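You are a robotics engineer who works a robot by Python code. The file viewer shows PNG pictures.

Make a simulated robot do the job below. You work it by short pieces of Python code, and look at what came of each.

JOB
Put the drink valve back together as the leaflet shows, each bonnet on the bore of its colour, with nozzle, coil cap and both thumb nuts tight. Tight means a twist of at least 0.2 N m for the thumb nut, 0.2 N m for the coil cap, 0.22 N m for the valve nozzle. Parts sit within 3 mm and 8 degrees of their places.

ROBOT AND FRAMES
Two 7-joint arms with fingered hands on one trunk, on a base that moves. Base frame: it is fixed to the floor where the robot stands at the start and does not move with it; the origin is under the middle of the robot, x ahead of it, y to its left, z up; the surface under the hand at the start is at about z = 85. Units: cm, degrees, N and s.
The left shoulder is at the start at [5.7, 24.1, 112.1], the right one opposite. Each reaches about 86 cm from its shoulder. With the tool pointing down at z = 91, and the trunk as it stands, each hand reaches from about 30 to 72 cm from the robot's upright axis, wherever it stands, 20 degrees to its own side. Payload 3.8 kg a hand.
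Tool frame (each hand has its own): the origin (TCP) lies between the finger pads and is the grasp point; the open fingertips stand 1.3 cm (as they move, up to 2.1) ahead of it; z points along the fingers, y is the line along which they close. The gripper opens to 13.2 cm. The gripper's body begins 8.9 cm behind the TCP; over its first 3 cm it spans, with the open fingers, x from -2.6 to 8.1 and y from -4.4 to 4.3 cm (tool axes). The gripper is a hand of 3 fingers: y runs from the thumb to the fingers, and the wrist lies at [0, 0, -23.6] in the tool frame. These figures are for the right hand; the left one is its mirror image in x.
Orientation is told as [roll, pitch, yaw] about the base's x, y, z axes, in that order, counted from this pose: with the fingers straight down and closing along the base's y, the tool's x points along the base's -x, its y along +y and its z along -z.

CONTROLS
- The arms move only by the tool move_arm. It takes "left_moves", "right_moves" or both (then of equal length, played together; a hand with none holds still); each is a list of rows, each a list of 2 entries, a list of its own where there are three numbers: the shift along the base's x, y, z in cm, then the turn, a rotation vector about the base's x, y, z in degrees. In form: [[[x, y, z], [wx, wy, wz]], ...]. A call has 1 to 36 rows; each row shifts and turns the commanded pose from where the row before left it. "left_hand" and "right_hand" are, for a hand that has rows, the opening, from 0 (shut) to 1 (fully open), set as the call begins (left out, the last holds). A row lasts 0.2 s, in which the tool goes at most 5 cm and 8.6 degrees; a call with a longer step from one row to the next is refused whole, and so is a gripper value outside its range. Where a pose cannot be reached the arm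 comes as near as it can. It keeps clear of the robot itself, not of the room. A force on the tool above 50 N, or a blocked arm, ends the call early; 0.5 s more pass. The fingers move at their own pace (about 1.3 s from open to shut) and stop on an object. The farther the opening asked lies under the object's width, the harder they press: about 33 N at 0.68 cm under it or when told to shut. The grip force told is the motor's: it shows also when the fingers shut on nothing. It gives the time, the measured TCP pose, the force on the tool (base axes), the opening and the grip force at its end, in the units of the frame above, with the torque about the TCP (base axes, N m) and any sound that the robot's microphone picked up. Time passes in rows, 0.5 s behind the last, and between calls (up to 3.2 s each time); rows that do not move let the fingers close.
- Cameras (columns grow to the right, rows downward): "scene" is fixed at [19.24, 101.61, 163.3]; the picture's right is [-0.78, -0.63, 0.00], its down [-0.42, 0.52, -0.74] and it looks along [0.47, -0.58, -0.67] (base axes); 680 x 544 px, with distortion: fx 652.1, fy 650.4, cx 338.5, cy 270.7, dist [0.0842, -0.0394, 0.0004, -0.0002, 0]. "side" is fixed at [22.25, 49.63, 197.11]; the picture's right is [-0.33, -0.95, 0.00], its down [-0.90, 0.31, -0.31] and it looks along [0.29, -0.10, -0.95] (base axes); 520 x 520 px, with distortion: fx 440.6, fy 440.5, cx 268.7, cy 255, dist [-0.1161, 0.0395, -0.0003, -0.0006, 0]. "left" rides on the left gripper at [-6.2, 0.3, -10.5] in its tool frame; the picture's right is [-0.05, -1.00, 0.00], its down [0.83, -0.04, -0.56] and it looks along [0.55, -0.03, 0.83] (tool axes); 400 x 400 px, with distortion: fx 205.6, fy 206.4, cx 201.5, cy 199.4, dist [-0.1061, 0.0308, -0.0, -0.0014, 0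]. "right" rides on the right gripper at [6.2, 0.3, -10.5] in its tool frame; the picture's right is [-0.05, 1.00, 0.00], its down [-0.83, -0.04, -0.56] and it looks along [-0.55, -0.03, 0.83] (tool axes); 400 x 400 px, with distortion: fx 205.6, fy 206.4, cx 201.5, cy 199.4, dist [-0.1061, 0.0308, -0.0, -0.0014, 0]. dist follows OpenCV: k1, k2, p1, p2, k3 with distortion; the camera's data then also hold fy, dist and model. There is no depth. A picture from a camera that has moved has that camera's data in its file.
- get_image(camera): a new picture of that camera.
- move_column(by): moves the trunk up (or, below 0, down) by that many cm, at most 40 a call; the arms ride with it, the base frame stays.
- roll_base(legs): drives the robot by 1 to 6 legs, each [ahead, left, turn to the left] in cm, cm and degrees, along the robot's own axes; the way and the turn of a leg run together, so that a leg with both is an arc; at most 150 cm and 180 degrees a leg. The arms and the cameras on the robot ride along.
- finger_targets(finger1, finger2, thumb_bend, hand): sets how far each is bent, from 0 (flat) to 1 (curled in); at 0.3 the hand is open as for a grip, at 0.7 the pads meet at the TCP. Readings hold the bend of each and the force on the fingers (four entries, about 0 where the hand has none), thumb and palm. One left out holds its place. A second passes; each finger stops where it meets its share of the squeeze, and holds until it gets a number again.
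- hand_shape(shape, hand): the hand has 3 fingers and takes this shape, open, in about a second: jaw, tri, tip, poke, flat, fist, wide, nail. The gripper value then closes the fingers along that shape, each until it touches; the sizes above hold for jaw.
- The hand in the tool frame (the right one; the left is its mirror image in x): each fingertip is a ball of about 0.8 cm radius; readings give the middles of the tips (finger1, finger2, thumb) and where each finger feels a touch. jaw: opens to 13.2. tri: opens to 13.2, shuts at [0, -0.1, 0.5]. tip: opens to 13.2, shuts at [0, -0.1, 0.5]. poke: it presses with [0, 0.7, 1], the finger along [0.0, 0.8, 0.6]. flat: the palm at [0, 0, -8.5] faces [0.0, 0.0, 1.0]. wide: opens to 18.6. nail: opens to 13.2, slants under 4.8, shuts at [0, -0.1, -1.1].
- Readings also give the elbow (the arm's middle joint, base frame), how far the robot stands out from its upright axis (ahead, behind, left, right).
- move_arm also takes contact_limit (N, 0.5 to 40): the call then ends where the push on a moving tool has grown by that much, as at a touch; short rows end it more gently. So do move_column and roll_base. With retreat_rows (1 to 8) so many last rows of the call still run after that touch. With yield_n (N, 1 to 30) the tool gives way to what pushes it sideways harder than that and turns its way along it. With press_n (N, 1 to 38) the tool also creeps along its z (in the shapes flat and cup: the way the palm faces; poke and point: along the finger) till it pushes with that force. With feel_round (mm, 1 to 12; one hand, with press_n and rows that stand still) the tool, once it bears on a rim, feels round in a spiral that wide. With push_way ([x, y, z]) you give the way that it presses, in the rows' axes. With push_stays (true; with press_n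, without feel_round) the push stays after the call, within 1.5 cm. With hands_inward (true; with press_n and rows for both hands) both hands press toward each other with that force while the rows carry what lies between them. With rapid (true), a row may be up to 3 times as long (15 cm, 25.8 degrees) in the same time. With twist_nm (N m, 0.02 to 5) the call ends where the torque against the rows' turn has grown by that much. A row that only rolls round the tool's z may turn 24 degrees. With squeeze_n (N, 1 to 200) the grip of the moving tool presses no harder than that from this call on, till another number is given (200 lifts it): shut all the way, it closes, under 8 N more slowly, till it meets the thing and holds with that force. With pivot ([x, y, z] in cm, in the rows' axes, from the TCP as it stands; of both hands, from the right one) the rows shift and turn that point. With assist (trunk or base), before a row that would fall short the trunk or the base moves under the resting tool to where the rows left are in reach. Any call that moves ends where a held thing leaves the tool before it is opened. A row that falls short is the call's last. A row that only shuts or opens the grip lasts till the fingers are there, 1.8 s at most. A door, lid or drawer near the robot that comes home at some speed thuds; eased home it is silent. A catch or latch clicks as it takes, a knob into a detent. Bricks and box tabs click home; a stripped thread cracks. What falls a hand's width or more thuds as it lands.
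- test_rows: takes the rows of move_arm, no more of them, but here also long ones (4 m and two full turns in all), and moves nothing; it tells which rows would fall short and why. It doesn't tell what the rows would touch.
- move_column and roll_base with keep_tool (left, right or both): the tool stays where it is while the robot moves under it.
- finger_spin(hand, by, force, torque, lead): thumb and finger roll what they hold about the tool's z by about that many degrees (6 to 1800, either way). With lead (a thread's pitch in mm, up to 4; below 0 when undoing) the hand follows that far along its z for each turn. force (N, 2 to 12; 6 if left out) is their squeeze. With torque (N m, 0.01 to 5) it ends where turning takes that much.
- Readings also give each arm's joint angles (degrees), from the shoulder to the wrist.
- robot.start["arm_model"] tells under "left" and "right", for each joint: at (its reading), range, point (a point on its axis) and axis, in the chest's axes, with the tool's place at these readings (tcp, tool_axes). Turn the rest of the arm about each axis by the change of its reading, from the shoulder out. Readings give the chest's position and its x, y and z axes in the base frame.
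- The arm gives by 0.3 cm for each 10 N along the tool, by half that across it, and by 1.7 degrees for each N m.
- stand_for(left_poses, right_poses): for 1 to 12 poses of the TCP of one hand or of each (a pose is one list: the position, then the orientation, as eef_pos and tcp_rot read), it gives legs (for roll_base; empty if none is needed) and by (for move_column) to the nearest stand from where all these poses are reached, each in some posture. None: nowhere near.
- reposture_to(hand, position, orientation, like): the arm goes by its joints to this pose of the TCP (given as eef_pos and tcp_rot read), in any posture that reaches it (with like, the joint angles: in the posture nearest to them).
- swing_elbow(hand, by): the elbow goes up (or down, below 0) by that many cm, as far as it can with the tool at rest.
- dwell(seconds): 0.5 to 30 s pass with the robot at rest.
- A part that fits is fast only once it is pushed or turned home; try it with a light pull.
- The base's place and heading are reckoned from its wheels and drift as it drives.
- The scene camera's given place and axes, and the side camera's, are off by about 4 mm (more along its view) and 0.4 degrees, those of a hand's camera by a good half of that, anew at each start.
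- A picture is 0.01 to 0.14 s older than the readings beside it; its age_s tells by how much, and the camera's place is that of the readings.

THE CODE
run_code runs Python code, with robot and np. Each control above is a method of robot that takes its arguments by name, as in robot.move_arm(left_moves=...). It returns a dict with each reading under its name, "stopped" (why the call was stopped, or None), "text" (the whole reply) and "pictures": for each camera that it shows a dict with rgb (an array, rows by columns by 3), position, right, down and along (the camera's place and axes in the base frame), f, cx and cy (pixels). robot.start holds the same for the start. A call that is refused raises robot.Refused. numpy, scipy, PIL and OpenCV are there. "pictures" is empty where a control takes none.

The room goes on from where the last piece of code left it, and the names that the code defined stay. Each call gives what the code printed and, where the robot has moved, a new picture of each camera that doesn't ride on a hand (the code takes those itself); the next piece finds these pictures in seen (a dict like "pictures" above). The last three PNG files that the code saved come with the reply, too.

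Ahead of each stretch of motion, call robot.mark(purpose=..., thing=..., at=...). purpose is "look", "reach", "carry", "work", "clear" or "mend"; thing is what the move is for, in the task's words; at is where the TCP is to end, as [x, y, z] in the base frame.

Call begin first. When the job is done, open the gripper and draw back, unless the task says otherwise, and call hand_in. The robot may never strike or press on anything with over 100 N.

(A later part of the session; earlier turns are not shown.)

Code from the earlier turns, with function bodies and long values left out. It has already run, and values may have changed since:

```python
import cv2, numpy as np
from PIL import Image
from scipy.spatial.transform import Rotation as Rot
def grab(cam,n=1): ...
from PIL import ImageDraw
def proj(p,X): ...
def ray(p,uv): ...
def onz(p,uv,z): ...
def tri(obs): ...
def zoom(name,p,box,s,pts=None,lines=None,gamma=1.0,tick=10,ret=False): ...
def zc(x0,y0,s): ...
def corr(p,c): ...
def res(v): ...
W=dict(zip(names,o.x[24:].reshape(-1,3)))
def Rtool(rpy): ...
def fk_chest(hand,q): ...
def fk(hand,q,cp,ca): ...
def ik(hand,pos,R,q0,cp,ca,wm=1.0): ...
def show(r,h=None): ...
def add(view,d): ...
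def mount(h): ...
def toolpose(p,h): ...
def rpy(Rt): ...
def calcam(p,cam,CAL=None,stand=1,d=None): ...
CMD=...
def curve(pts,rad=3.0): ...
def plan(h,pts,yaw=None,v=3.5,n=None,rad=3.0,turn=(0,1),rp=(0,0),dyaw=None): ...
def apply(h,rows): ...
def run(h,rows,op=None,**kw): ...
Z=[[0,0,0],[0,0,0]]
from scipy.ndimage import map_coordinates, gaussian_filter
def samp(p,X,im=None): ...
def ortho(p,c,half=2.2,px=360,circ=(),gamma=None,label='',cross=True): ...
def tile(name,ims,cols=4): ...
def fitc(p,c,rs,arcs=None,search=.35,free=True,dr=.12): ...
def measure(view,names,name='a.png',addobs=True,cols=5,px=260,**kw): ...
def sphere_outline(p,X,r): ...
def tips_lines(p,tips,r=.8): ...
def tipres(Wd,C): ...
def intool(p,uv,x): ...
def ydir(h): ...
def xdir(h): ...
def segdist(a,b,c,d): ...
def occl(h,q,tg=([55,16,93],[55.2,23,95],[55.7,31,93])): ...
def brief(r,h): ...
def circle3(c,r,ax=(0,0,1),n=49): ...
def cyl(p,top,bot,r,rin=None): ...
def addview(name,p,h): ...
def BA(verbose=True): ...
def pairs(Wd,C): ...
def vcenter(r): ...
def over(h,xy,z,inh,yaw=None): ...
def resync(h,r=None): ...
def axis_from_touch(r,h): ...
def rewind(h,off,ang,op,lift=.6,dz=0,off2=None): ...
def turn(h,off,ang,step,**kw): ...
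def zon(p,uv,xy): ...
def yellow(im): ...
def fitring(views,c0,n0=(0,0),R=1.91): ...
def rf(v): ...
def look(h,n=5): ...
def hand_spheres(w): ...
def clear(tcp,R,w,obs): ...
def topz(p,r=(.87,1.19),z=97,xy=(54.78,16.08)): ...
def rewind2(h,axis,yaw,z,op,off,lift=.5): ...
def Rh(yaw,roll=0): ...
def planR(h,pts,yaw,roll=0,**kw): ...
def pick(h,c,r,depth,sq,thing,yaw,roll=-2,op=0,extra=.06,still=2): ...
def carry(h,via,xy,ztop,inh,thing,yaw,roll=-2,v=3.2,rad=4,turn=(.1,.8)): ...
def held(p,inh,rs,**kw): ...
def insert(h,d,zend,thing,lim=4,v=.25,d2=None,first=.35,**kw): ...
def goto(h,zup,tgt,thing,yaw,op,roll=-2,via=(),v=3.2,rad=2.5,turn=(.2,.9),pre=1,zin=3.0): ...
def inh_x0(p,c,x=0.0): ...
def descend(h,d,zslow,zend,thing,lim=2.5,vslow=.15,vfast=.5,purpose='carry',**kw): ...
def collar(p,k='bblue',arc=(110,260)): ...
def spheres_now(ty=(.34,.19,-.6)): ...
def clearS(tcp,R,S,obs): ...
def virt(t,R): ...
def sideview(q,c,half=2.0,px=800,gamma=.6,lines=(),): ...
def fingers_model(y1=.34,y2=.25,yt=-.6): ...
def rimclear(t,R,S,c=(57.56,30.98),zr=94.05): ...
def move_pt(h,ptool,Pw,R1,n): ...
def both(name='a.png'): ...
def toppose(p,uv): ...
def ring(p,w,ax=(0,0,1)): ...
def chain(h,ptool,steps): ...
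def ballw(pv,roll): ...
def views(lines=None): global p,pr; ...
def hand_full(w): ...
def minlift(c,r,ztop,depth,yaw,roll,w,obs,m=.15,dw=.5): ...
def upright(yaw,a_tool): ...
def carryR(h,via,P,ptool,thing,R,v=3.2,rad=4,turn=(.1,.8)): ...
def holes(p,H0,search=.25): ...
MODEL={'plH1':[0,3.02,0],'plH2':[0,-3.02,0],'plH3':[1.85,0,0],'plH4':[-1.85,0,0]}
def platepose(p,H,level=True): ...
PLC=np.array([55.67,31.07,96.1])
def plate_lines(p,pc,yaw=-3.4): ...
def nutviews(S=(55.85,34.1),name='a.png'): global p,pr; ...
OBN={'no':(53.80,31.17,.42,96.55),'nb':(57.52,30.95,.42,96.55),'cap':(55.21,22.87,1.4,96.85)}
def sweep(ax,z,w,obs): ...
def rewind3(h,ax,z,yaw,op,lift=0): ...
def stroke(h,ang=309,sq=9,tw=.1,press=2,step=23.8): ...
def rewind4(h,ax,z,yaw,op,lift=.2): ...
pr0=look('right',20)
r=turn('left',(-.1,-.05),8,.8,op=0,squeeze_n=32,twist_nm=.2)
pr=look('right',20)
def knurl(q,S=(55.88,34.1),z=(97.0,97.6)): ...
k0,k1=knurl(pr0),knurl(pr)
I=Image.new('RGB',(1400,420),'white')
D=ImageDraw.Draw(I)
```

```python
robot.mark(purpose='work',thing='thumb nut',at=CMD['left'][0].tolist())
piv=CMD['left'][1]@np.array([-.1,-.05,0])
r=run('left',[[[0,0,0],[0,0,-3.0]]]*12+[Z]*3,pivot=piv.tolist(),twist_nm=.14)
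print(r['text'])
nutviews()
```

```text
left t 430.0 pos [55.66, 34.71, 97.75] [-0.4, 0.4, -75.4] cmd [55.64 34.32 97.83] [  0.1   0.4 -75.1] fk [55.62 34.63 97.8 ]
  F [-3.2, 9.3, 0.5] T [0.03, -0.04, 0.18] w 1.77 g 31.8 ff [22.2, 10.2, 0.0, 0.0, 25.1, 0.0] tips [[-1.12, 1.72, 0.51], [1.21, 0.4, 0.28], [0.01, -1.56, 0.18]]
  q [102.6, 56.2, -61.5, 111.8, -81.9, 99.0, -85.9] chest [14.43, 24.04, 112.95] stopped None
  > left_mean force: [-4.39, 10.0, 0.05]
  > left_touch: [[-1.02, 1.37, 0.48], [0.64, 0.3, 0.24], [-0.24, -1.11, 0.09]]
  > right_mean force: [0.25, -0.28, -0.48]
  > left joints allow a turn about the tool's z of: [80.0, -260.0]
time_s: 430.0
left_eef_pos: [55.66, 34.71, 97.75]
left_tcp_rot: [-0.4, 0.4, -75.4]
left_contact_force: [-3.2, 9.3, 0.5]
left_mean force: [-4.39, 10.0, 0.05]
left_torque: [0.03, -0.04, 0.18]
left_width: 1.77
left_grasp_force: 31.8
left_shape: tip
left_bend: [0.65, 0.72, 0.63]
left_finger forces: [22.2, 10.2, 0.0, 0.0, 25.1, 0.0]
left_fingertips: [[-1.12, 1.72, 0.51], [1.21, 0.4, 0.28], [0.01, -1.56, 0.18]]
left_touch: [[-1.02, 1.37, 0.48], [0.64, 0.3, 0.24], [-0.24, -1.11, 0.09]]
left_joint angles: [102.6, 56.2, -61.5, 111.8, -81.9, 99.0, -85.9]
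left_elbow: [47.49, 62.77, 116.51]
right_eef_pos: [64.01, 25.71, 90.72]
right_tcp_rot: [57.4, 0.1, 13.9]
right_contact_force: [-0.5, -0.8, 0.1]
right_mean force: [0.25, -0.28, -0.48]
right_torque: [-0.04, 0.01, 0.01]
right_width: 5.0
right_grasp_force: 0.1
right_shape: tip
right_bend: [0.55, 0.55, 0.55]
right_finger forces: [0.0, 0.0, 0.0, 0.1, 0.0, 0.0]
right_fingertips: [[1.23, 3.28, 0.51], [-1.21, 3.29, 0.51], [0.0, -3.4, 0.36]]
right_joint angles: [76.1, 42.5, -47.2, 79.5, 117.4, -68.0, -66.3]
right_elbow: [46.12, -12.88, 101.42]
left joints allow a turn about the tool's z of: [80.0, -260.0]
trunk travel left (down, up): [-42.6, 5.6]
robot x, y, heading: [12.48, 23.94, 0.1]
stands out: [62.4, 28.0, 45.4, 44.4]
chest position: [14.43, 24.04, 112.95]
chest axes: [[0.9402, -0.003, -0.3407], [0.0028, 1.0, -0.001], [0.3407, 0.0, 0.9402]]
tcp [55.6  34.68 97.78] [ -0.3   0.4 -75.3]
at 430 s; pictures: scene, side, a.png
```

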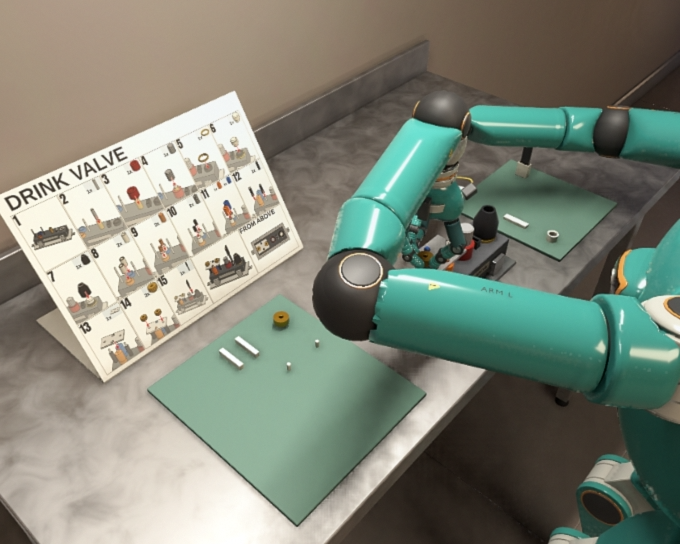

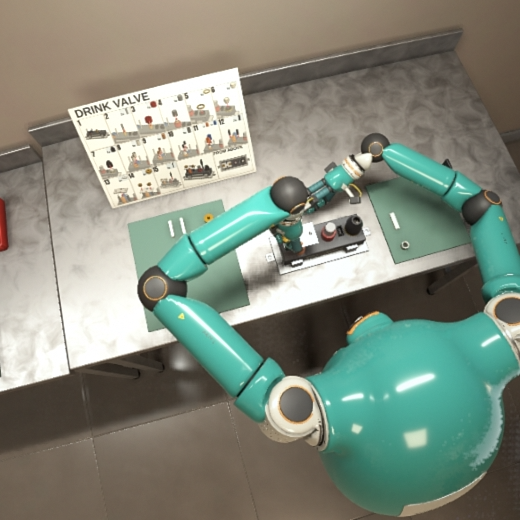

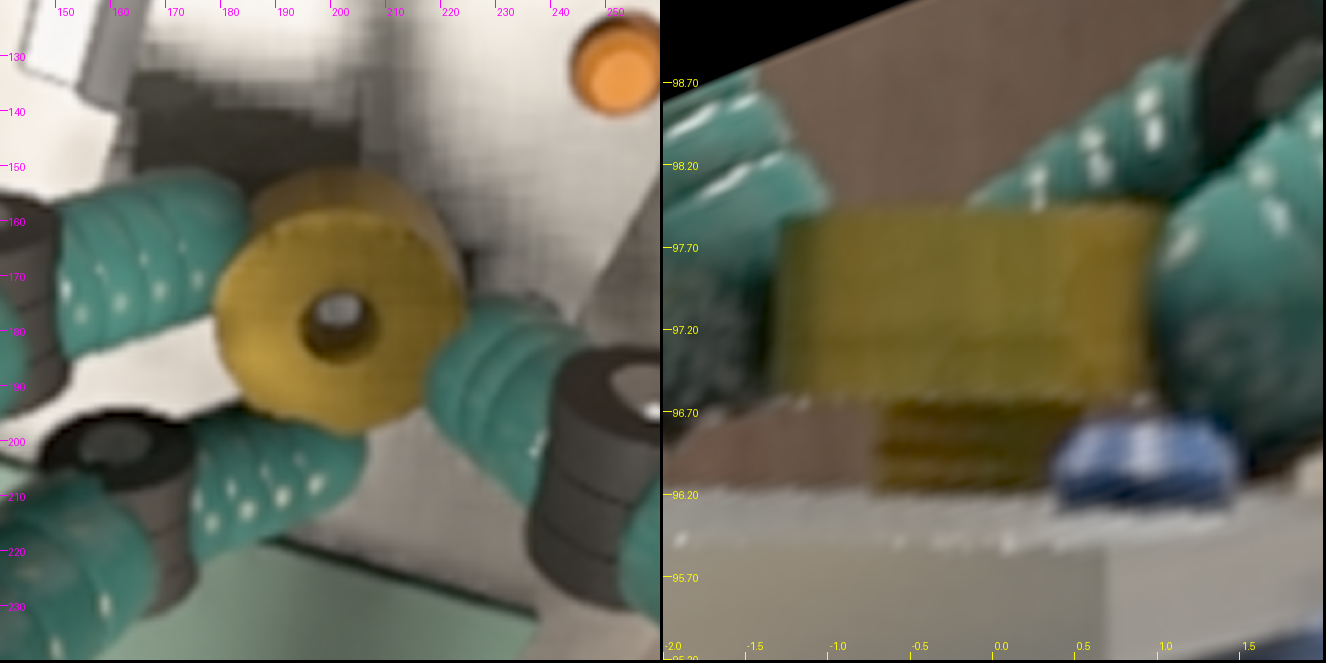

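```python
sc=calcam(grab('scene',2),'scene'); print(proj(sc,[W['nutA']]))
h='left'
yawp=40
R=Rh(yawp,-1); tgt=np.r_[W['nutA'][:2],90.8]-R@np.array([0,.17,0])
p0=CMD[h][0].copy()
robot.mark(purpose='clear',thing='thumb nut',at=[p0[0],p0[1],p0[2]+.25])
r=run(h,[[[0,0,.25],[0,0,0]]],op=3.2)
robot.mark(purpose='reach',thing='thumb nut',at=tgt.tolist())
p0=CMD[h][0].copy()
rows=planR(h,[np.r_[p0[:2],101.8],[66,44.5,99.5],tgt+[0,0,3.5],tgt],yawp,-1,v=3.2,rad=2.2,turn=(.07,.97))
print(len(rows)); t=robot.test_rows(left_moves=rows)['text']; assert 'every row is in reach' in t,t
r=run(h,rows,op=3.6)
p=look('left',6)
c,rr=fitc(p,W['nutA'],[.32,1.24]); print(c.round(2),rr.round(2))
uv=proj(p,c)[0]
zoom('a.png',p,(int(uv[0])-50,int(uv[1])-50,int(uv[0])+50,int(uv[1])+50),7,lines=[proj(p,circle3(c,x)) for x in rr])
```

```text
[[280.556 316.492]]
left t 430.7 pos [55.73, 34.56, 97.84] [-0.5, 0.4, -75.5] cmd [55.6  34.68 98.03] [ -0.3   0.4 -75.3] fk [55.58 34.63 97.93]
  F [-3.4, 8.4, -1.0] T [0.02, -0.01, 0.06] w 2.16 g 0.1 ff [0.3, 7.5, 0.0, 0.0, 0.3, 0.0] tips [[-1.23, 2.02, 0.45], [1.21, 0.69, 0.25], [-0.05, -2.06, 0.23]]
  q [102.7, 56.2, -61.4, 111.7, -81.6, 99.2, -86.1] chest [14.45, 24.02, 112.95] stopped None
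  > left_touch: [-, [0.65, 0.48, 0.28], -]
  > left joints allow a turn about the tool's z of: [80.0, -260.0]
18
left t 434.7 pos [71.8, 49.95, 90.7] [1.0, -0.1, 39.7] cmd [71.64 50.47 90.8 ] [ 1.  0. 40.] fk [71.86 49.87 90.72]
  F [0.3, -0.4, 0.0] T [0.01, -0.02, -0.01] w 3.78 g 0.0 ff [0.0, 0.0, 0.1, 0.1, 0.0, 0.0] tips [[-1.21, 2.57, 0.43], [1.16, 2.61, 0.56], [-0.02, -2.73, 0.43]]
  q [96.8, 59.3, -68.4, 74.3, -89.6, 91.6, -13.9] chest [14.57, 23.87, 112.87] stopped None
  > left joints allow a turn about the tool's z of: [150.0, -180.0]
[71.46 50.45 87.42] [0.38 1.29]
at 435 s; pictures: scene, side, a.png
```

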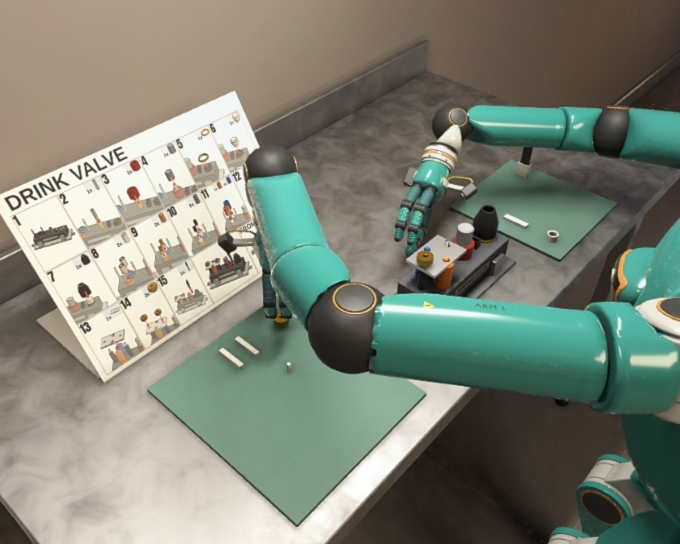

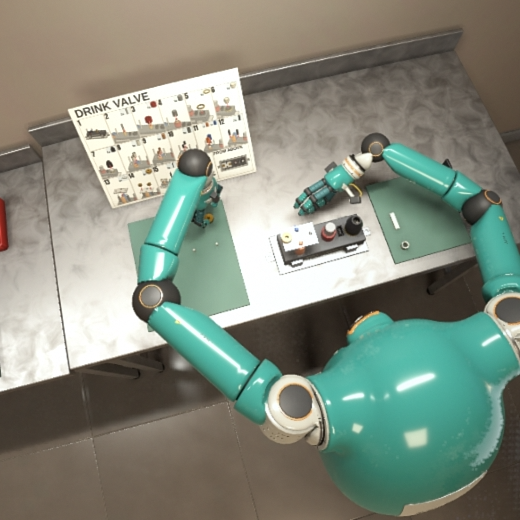

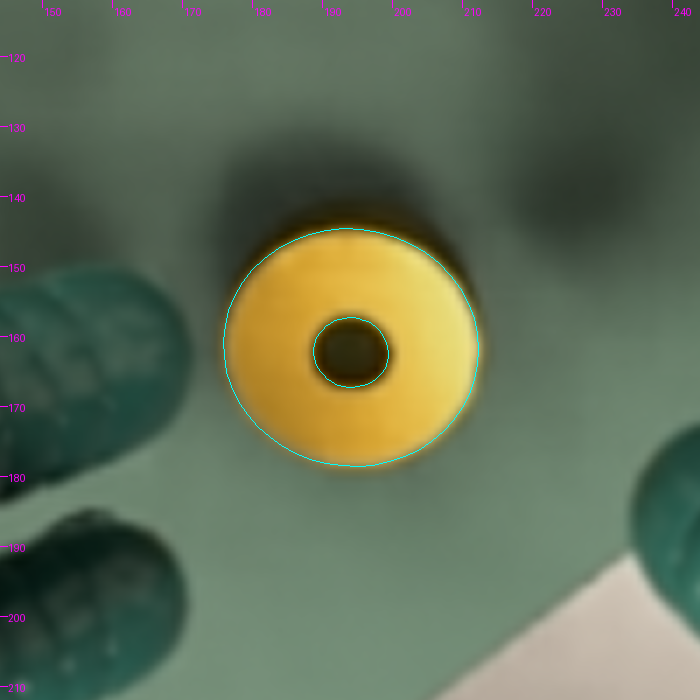

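```python
print(CMD[h][0])
r=pick(h,c,1.245,.45,7,'thumb nut',yawp,roll=-1,extra=-.02,still=3)
p=look('left',6)
c2,rr=fitc(p,c,[.35,1.26]); print(c2.round(2),rr.round(2))
inh=inh_x0(p,c2,.08); print('inh',inh.round(2), (p['Rt'].T@(c2-p['tcp'])).round(2))
uv=proj(p,c2)[0]
zoom('a.png',p,(int(uv[0])-60,int(uv[1])-60,int(uv[0])+60,int(uv[1])+60),6,lines=[proj(p,circle3(c2,x)) for x in rr])
```

```text
[71.797 49.97  90.754]
left t 435.8 pos [71.64, 50.33, 87.28] [1.3, 0.0, 40.0] cmd [71.58 50.31 87.42] [ 1.  0. 40.] fk [71.67 50.28 87.35]
  F [0.4, -1.2, -0.5] T [-0.06, -0.03, -0.01] w 3.78 g 0.0 ff [0.1, 0.0, 0.0, 0.0, 0.0, 0.1] tips [[-1.21, 2.57, 0.43], [1.16, 2.61, 0.56], [-0.02, -2.73, 0.43]]
  q [94.6, 59.1, -70.9, 74.5, -90.1, 87.5, -13.6] chest [14.56, 23.87, 112.88] stopped None
  > left joints allow a turn about the tool's z of: [150.0, -180.0]
left t 437.5 pos [71.65, 50.33, 87.33] [1.2, -0.1, 40.0] cmd [71.58 50.31 87.42] [ 1.  0. 40.] fk [71.73 50.21 87.5 ]
  F [0.5, 0.4, 0.0] T [-0.03, -0.03, -0.02] w 1.9 g 6.2 ff [2.6, 2.1, 0.0, 0.0, 4.5, 0.1] tips [[-1.11, 1.86, 0.53], [1.19, 1.85, 0.52], [0.04, -1.56, 0.4]]
  q [94.7, 59.1, -70.8, 74.5, -90.1, 87.5, -13.6] chest [14.55, 23.87, 112.88] stopped None
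  > left_mean force: [0.17, 0.21, -0.06]
  > left_touch: [[-0.77, 1.27, 0.5], [0.8, 1.24, 0.55], [-0.14, -0.92, 0.39]]
  > right_mean force: [0.07, -0.14, 0.1]
  > left joints allow a turn about the tool's z of: [150.0, -180.0]
[71.44 50.52 87.42] [0.39 1.28]
inh [0.08 0.31 0.09] [ 0.03  0.31 -0.  ]
at 438 s; pictures: scene, side, a.png
```

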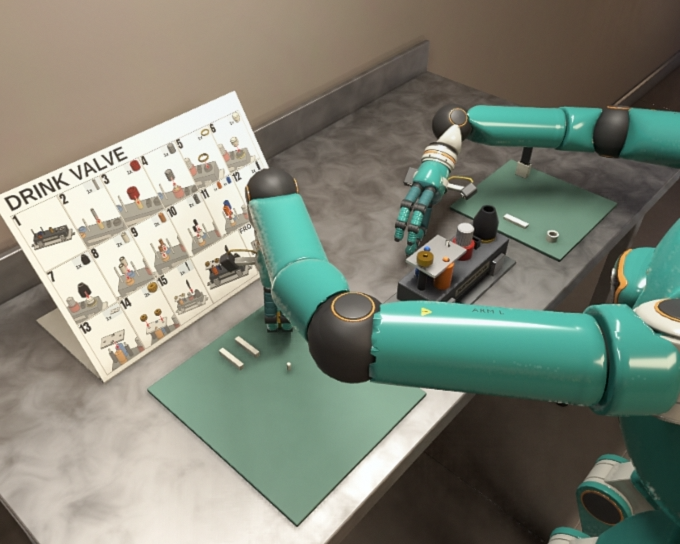

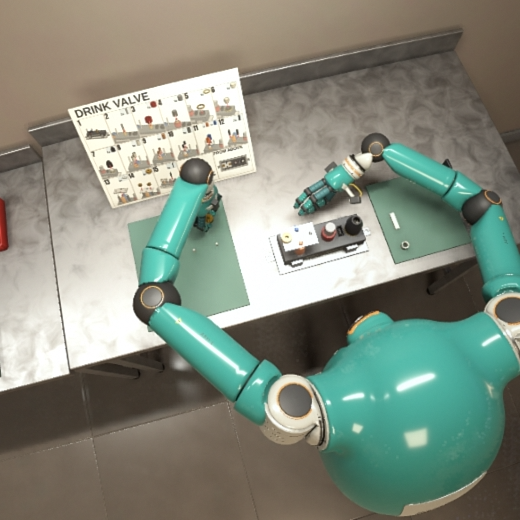

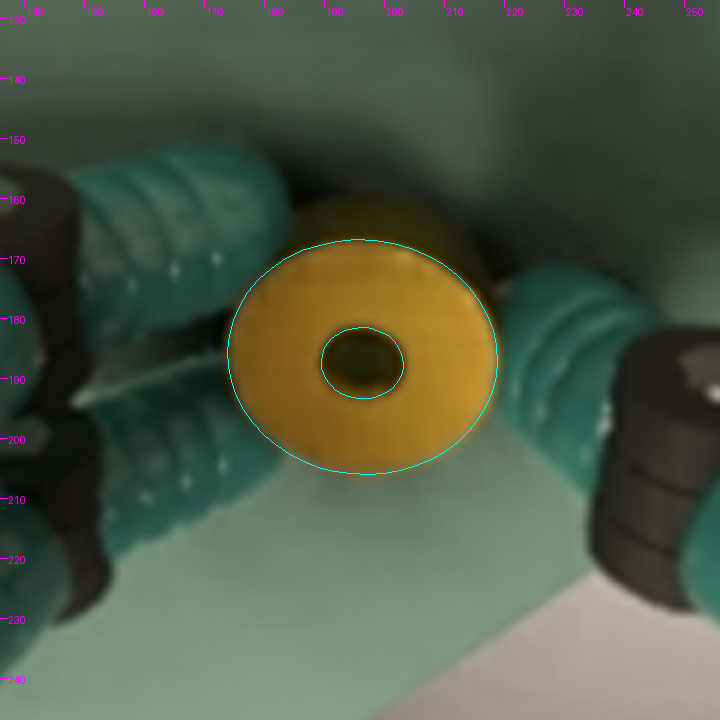

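```python
pr=look('right',10)
SR=np.array([55.5,28.05]); SL=np.array([55.85,34.15])
print(proj(pr,[[*SR,z] for z in (96.1,97.4,97.8,98.2,99)]).round(1))
tile('a.png',[sideview(pr,[*SR,97.0],2.0,640,gamma=.6,lines=[[[*SR,96],[*SR,98]]]),sideview(pr,[*SL,97.0],2.0,640,gamma=.6,lines=[[[*SL,96],[*SL,98]]]),zoom('',pr,(0,0,400,400),1.6,gamma=.6,ret=True)])
print(pr['position'])
```

```text
[[347.7  21.8]
 [385.6  15.9]
 [399.1  13.3]
 [413.9  10.1]
 [448.9   1.2]]
[60.151 15.651 96.605]
at 438 s; pictures: a.png
```

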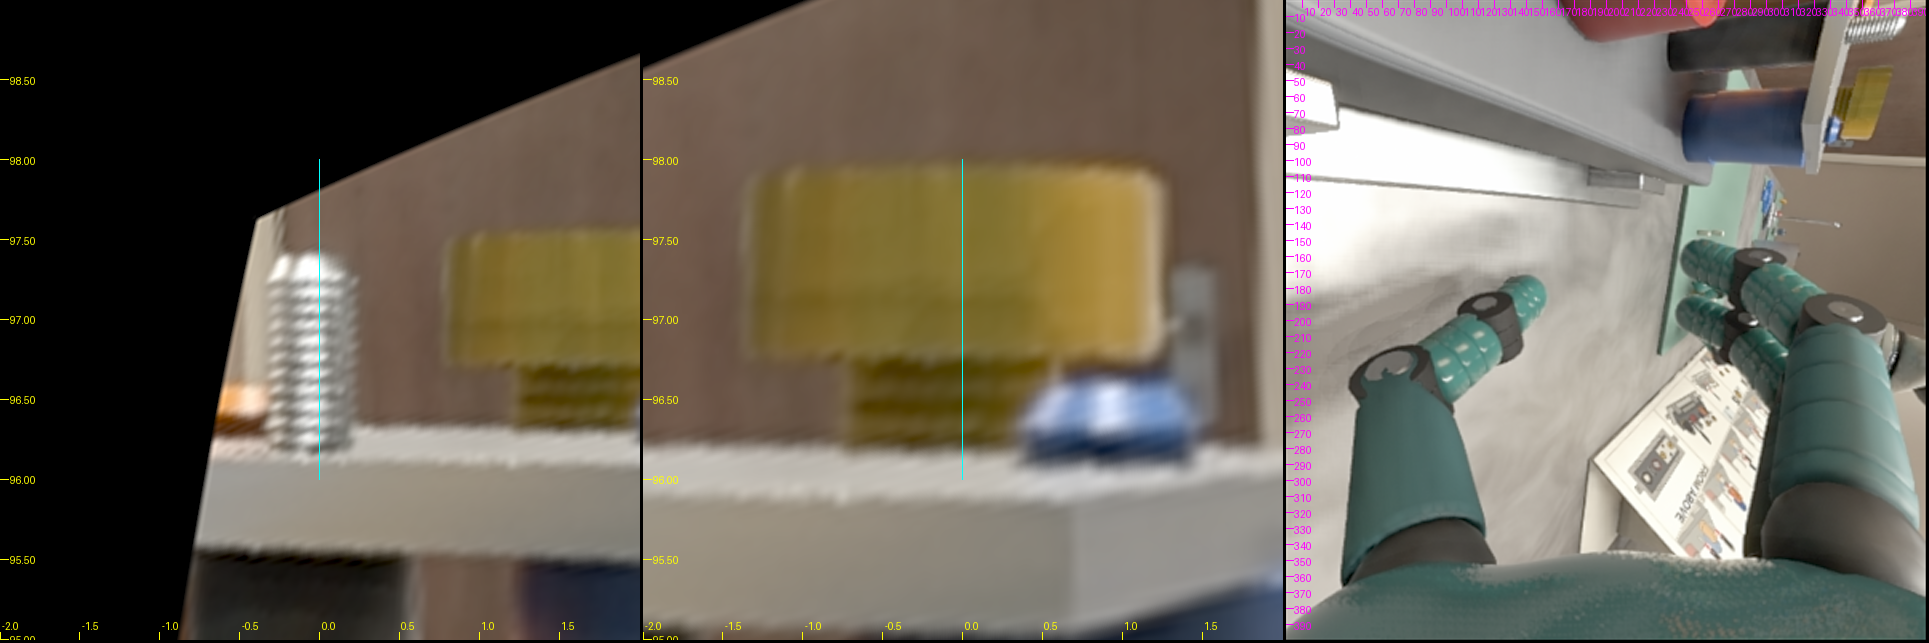

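```python
p=look('left',3)
r=carry(h,[95.5,[66.5,43.5,102],102],SR,99.4,inh,'thumb nut',163,roll=-1,v=3.2,rad=3,turn=(.06,.93))
p=look('left',6); pr=look('right',10)
c3,i3=held(p,inh,[.37,1.27])
print('inh now',inh_x0(p,c3,.08).round(2),'tcp',p['tcp'].round(2))
uv=proj(p,c3)[0]
tile('a.png',[zoom('',p,(int(uv[0])-75,int(uv[1])-85,int(uv[0])+75,int(uv[1])+65),6,lines=[proj(p,circle3(c3,x)) for x in (.37,1.27)]+plate_lines(p,PLC),gamma=.7,ret=True),sideview(pr,[*SR,97.0],2.0,900,gamma=.6,lines=[[[*SR,96],[*SR,98]]])])
```

```text
left t 441.8 pos [55.46, 28.41, 99.54] [0.9, -0.1, 162.5] cmd [55.51 28.37 99.48] [  1.   0. 163.] fk [55.62 28.43 99.52]
  F [0.7, -1.6, -0.6] T [-0.01, -0.02, -0.02] w 1.85 g 7.5 ff [3.2, 2.9, 0.1, 0.0, 5.7, 0.0] tips [[-1.19, 1.78, 0.49], [1.21, 1.77, 0.57], [0.04, -1.56, 0.4]]
  q [114.2, 49.8, -71.4, 106.3, -76.7, 92.3, 155.3] chest [14.55, 23.87, 112.9] stopped None
  > left_touch: [[-0.8, 1.29, 0.54], [0.73, 1.28, 0.47], [-0.1, -0.97, 0.46]]
  > left joints allow a turn about the tool's z of: [330.0, -20.0]
held top [55.45 28.15 99.48] [0.31 1.27] in hand [0.02 0.28 0.09]
inh now [0.08 0.27 0.19] tcp [55.51 28.42 99.57]
at 442 s; pictures: scene, side, a.png
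```

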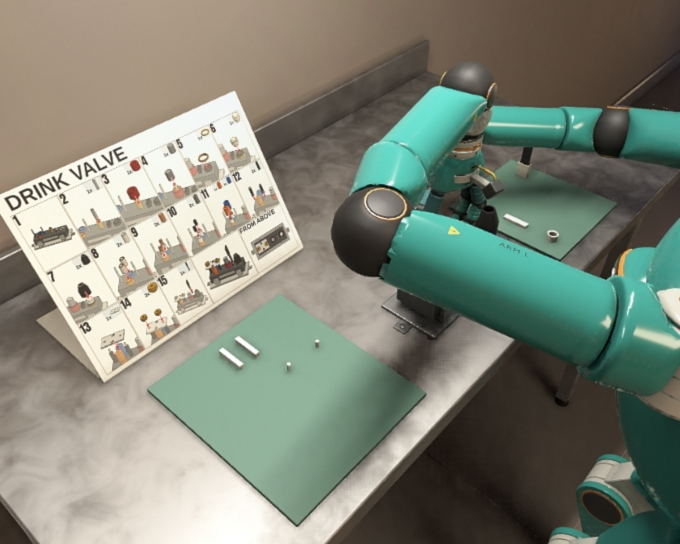

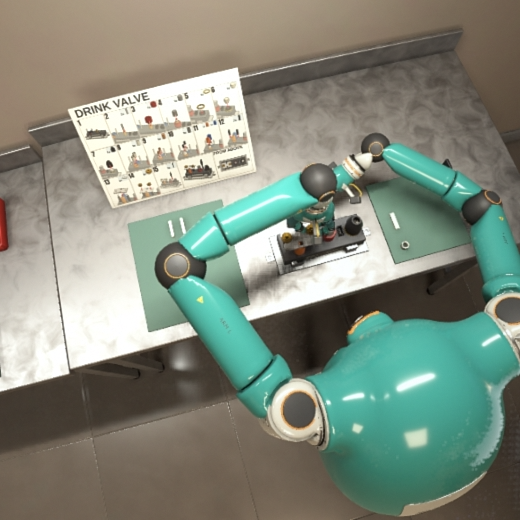

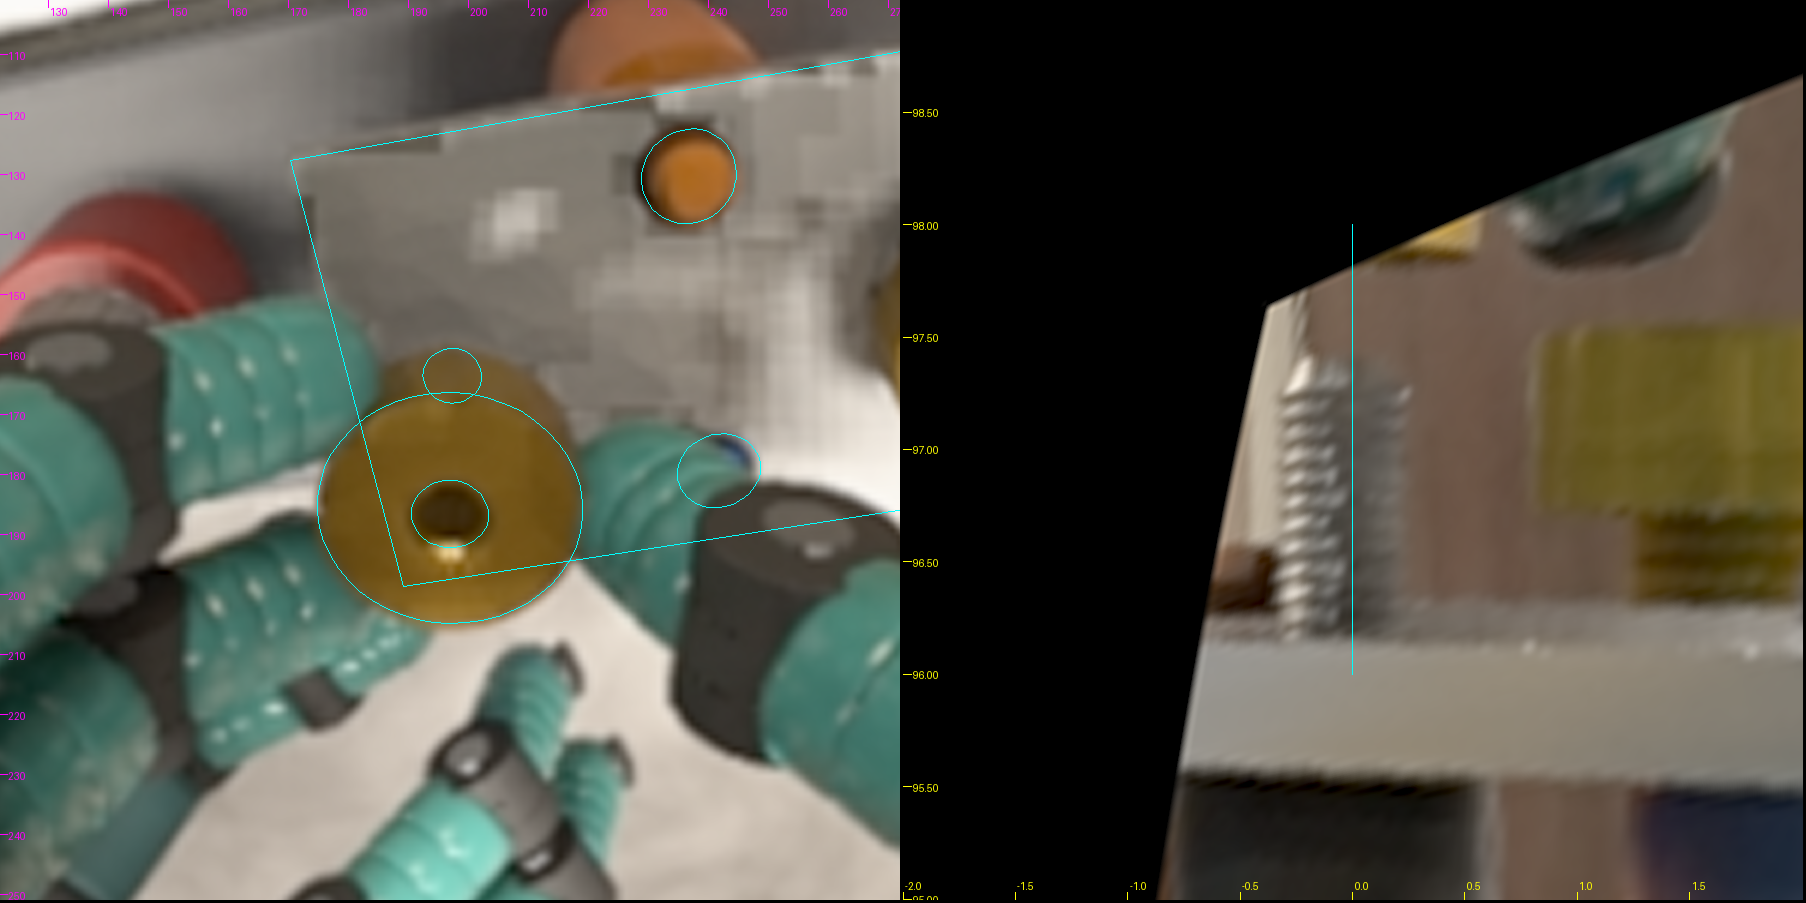

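```python
Rz=Rot.from_euler('z',-3.4,degrees=True).as_matrix()
for k in MODEL: print(k,(PLC+Rz@MODEL[k]).round(2))
print(proj(p,[[55.45,28.15,96.1],[55.5,28.05,96.1]]))
# nut 1 in this view
c1,r1=fitc(p,[*SL,97.85],[.35,1.26]); print(c1.round(2),r1.round(2))
cn,rn=fitc(p,[53.8,31.17,96.1],[.52]); print(cn.round(2),rn)
cc,rc=fitc(p,[55.21,22.87,96.85],[1.3]); print(cc.round(2),rc)
zoom('a.png',p,(100,80,340,260),5,lines=[proj(p,circle3(c1,x)) for x in r1]+[proj(p,circle3(cn,rn[0])),proj(p,circle3(cc,rc[0]))],gamma=.7)
OBN['nut1']=(55.85,34.15,1.3,97.9)
print([ (z,w,sweep(SR,z,w,OBN)) for z in (98.1,97.8) for w in (1.8,2.8)])
```

```text
plH1 [55.85 34.08 96.1 ]
plH2 [55.49 28.06 96.1 ]
plH3 [57.52 30.96 96.1 ]
plH4 [53.82 31.18 96.1 ]
[[198.52  162.884]
 [197.345 163.826]]
[55.9  34.11 97.85] [0.37 1.26]
[53.81 31.16 96.1 ] [0.566]
[55.06 22.79 96.85] [1.228]
[(98.1, 1.8, 0.52), (98.1, 2.8, 0.23), (97.8, 1.8, 0.36), (97.8, 2.8, 0.04)]
at 442 s; pictures: a.png
```

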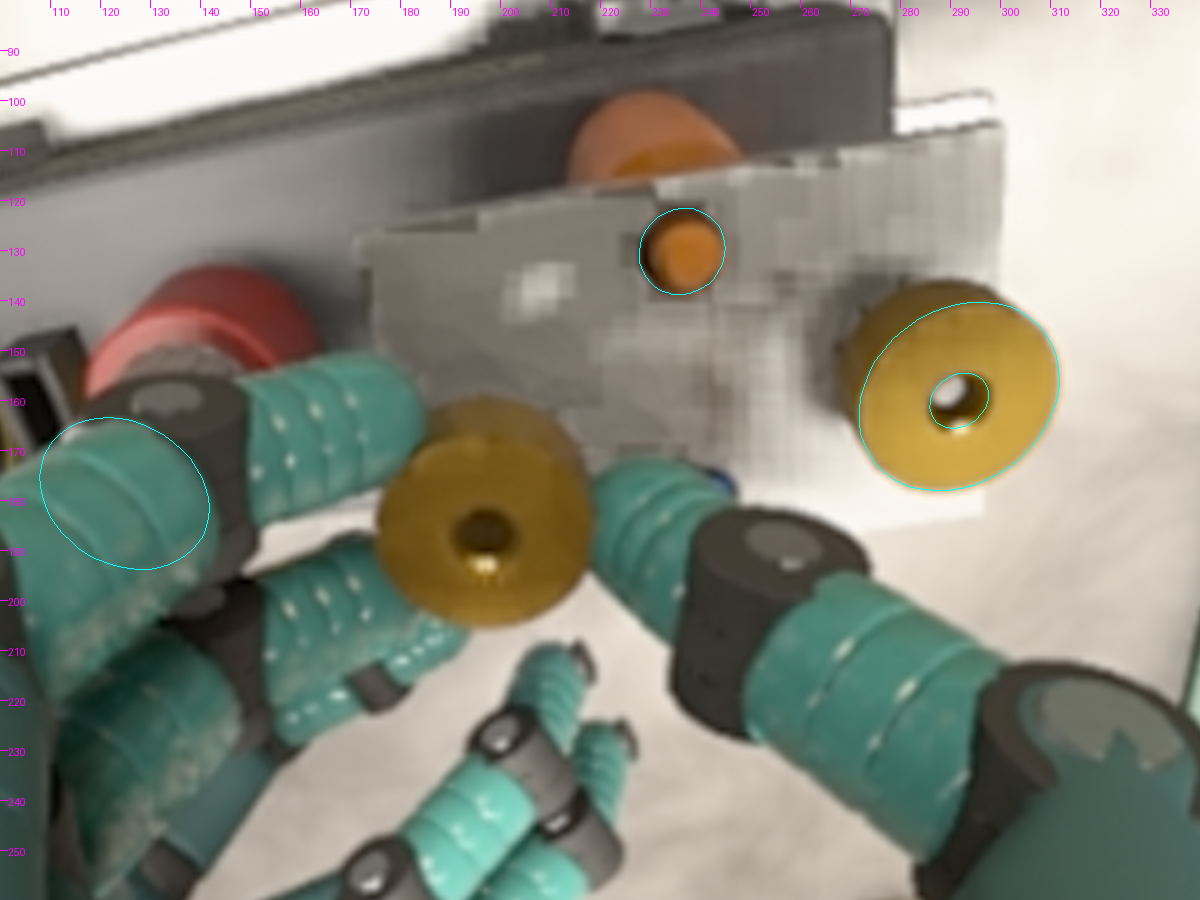

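```python
for k in OBN: print(k,[sweep(SR,z,w,{k:OBN[k]}) for z in (98.1,97.8) for w in (1.8,2.8)])
p0=CMD[h][0].copy(); d=np.array([.06,-.10])
robot.mark(purpose='carry',thing='thumb nut',at=[p0[0]+d[0],p0[1]+d[1],98.15])
rows=[[[d[0]/2,d[1]/2,-.17],[0,0,0]]]*2+[[[0,0,-.13],[0,0,0]]]*10
r=run(h,rows,contact_limit=3,squeeze_n=12)
nutviews(SR)
```

```text
no [0.54, 0.24, 0.37, 0.04]
nb [0.52, 0.23, 0.36, 0.06]
cap [0.89, 0.57, 0.79, 0.44]
nut1 [1.0, 0.77, 0.79, 0.56]
left t 444.5 pos [55.67, 28.42, 98.23] [1.0, -0.1, 163.1] cmd [55.57 28.32 97.93] [  0.9  -0.1 162.6] fk [55.72 28.32 98.21]
  F [0.1, 0.6, 0.8] T [-0.03, -0.01, -0.03] w 1.72 g 11.9 ff [6.7, 5.2, 0.1, 0.0, 11.5, 0.0] tips [[-1.22, 1.75, 0.49], [1.24, 1.67, 0.4], [0.04, -1.56, 0.4]]
  q [113.0, 49.4, -72.1, 106.6, -78.1, 91.2, 155.8] chest [14.55, 23.88, 112.9] stopped stopped in row 11 (left hand): the force on the tool changed by as much as was asked; the commanded pose now lies on the row's line, as far along as the tool got
  > left_touch: [[-0.81, 1.33, 0.49], [0.83, 1.32, 0.38], [-0.05, -0.99, 0.44]]
  > left joints allow a turn about the tool's z of: [330.0, -20.0]
  > stopped in row 11 (left hand): the force on the tool changed by as much as was asked; the commanded pose now lies on the row's line, as far along as the tool got
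tcp [55.63 28.38 98.25] [  1.1  -0.  163.1]
at 445 s; pictures: scene, side, a.png
```

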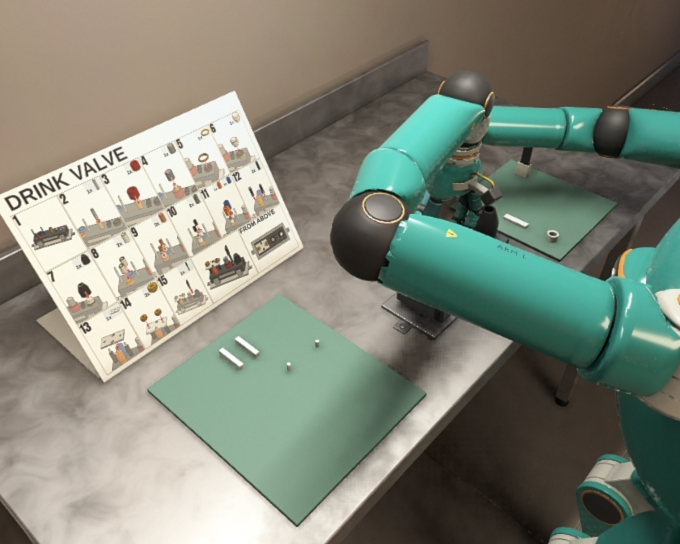

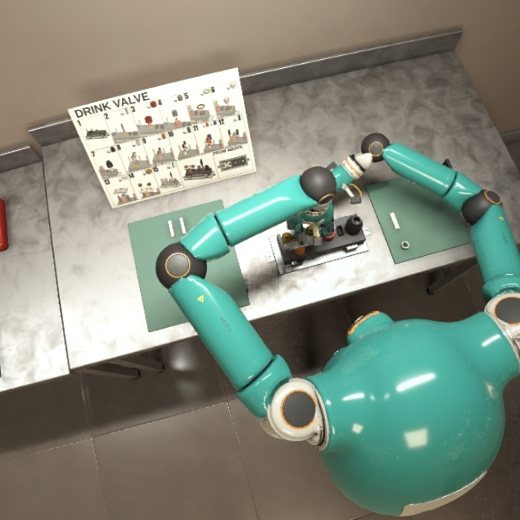

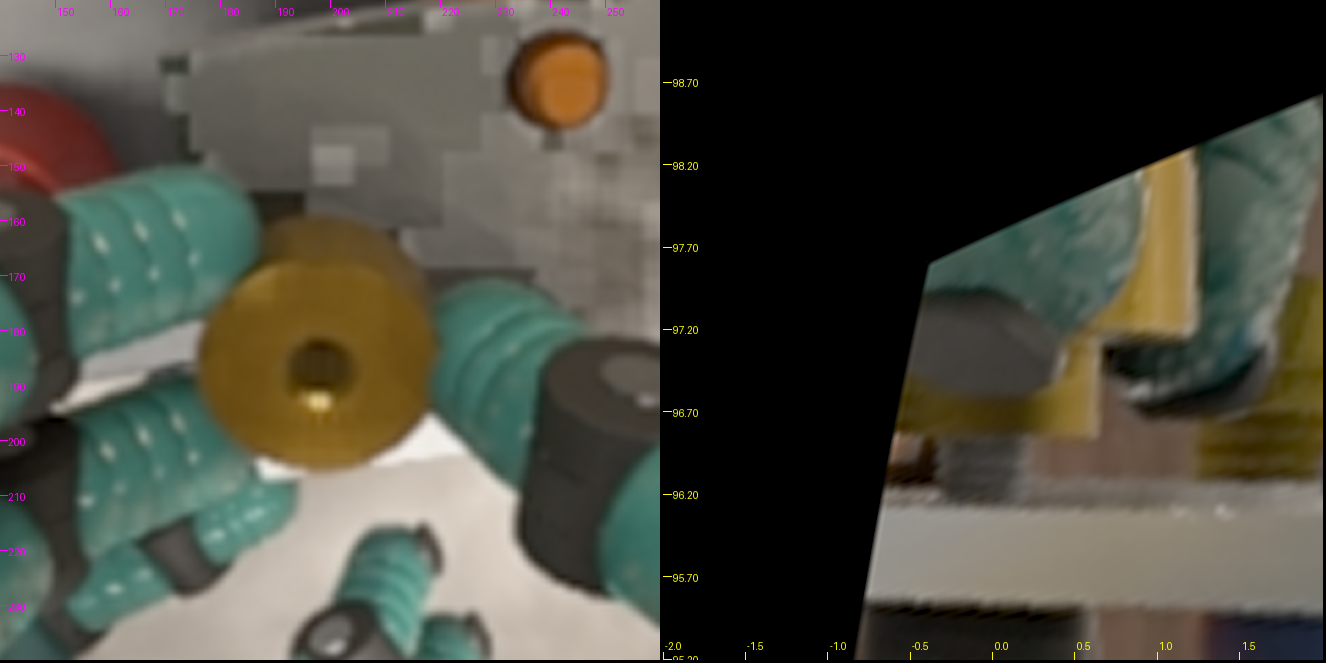

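```python
robot.mark(purpose='work',thing='thumb nut',at=[55.5,28.05,98.0])
r=turn(h,(.06,.2),306,8.5,op=0,squeeze_n=12,press_n=3,twist_nm=.12)
nutviews(SR)
```

```text
left t 452.1 pos [55.39, 28.38, 98.15] [0.7, 0.0, -143.0] cmd [55.63 28.38 98.25] [   1.1   -0.  -142.9] fk [55.42 28.19 98.07]
  F [-1.4, 2.4, 3.4] T [0.01, 0.03, 0.02] w 1.8 g 11.8 ff [6.0, 5.4, 0.0, 0.0, 12.8, 0.0] tips [[-1.22, 1.75, 0.49], [1.24, 1.67, 0.4], [0.04, -1.56, 0.4]]
  q [102.3, 44.5, -57.7, 107.4, -86.0, 102.8, -147.6] chest [14.53, 23.9, 112.9] stopped None
  > left_touch: [[-0.82, 1.2, 0.46], [0.9, 1.18, 0.44], [0.0, -0.98, 0.39]]
  > left joints allow a turn about the tool's z of: [20.0, -320.0]
tcp [55.39 28.33 98.12] [   0.7    0.1 -143. ]
at 452 s; pictures: scene, side, a.png
```

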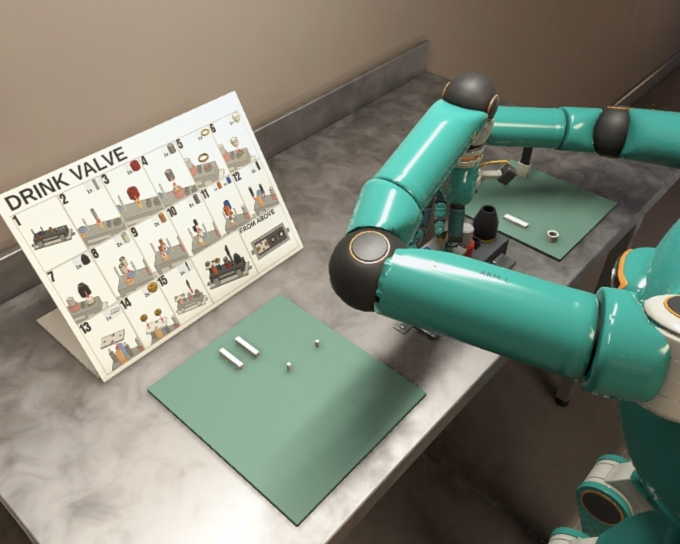

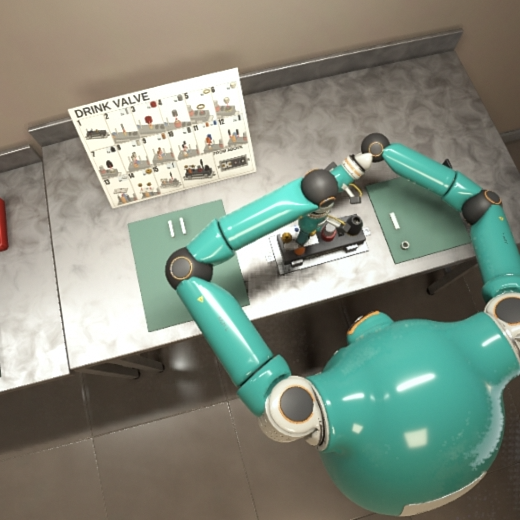

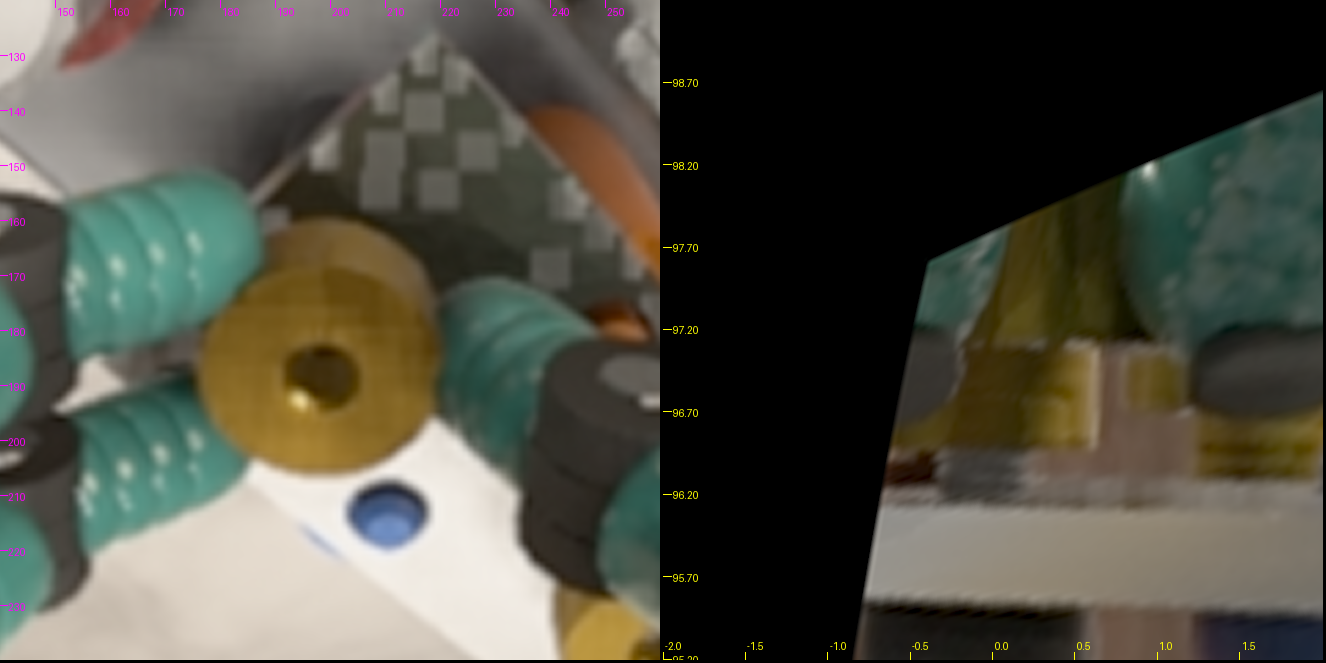

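```python
AX=np.array([55.54,28.14])
for i in range(2):
    r=rewind3(h,AX,98.1,168,2.8)
    if r['stopped']: break
    r=stroke(h,press=1.5)
    p=look('left',2)
    if r['stopped']: break
nutviews(SR)
```

```text
left t 457.1 pos [55.68, 28.06, 98.0] [0.3, -0.1, 168.3] cmd [55.54 28.14 98.1 ] [  0.   0. 168.] fk [55.67 27.88 98.02]
  F [0.5, -0.1, 0.9] T [-0.01, 0.0, -0.06] w 2.7 g 0.0 ff [0.1, 0.0, 0.1, 0.0, 0.0, 0.0] tips [[-1.24, 2.24, 0.52], [1.16, 2.25, 0.59], [-0.02, -2.38, 0.37]]
  q [116.7, 49.2, -77.0, 106.3, -76.4, 88.0, 160.9] chest [14.53, 23.87, 112.9] stopped None
  > left joints allow a turn about the tool's z of: [330.0, -10.0]
left t 462.2 pos [55.63, 28.13, 97.88] [0.3, 0.0, -141.2] cmd [55.54 28.14 98.1 ] [   0.    0. -141.] fk [55.7  27.99 97.74]
  F [0.8, 2.7, 1.0] T [0.02, 0.01, 0.04] w 1.79 g 9.1 ff [3.8, 6.0, 0.0, 0.0, 8.6, 0.0] tips [[-1.27, 1.47, 0.52], [1.2, 1.17, 0.5], [0.0, -1.95, 0.4]]
  q [103.4, 44.4, -59.6, 106.3, -85.5, 101.7, -146.4] chest [14.56, 23.9, 112.88] stopped None
  > left_touch: [[-0.82, 0.96, 0.49], [0.69, 0.75, 0.56], [-0.12, -1.42, 0.37]]
  > left joints allow a turn about the tool's z of: [20.0, -320.0]
left t 466.3 pos [55.56, 27.94, 97.97] [-0.1, -0.1, 168.5] cmd [55.54 28.14 98.1 ] [  0.   0. 168.] fk [55.55 28.11 97.95]
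  F [0.0, 0.7, -0.3] T [0.03, -0.04, 0.0] w 2.78 g 0.0 ff [0.1, 0.0, 0.0, 0.0, 0.0, 0.1] tips [[-1.22, 2.12, 0.51], [1.3, 2.21, 0.47], [0.02, -2.33, 0.34]]
  q [119.0, 49.5, -80.3, 106.5, -75.1, 85.9, 160.7] chest [14.48, 24.0, 112.97] stopped None
  > left joints allow a turn about the tool's z of: [330.0, -10.0]
left t 471.4 pos [55.52, 28.07, 97.87] [0.0, -0.1, -141.0] cmd [55.54 28.14 98.1 ] [   0.    0. -141.] fk [55.61 28.13 97.78]
  F [-0.3, 2.1, 1.9] T [0.05, 0.0, 0.01] w 1.82 g 9.3 ff [4.2, 5.3, 0.1, 0.0, 10.0, 0.0] tips [[-1.19, 1.33, 0.45], [1.23, 1.48, 0.45], [-0.06, -1.99, 0.45]]
  q [104.0, 44.7, -60.7, 106.2, -84.9, 100.9, -146.2] chest [14.48, 24.01, 112.97] stopped None
  > left_touch: [[-0.68, 1.03, 0.5], [0.76, 1.01, 0.59], [0.02, -1.28, 0.41]]
  > left joints allow a turn about the tool's z of: [20.0, -320.0]
tcp [55.52 28.09 97.83] [  -0.1   -0.1 -141.1]
at 471 s; pictures: scene, side, a.png
```

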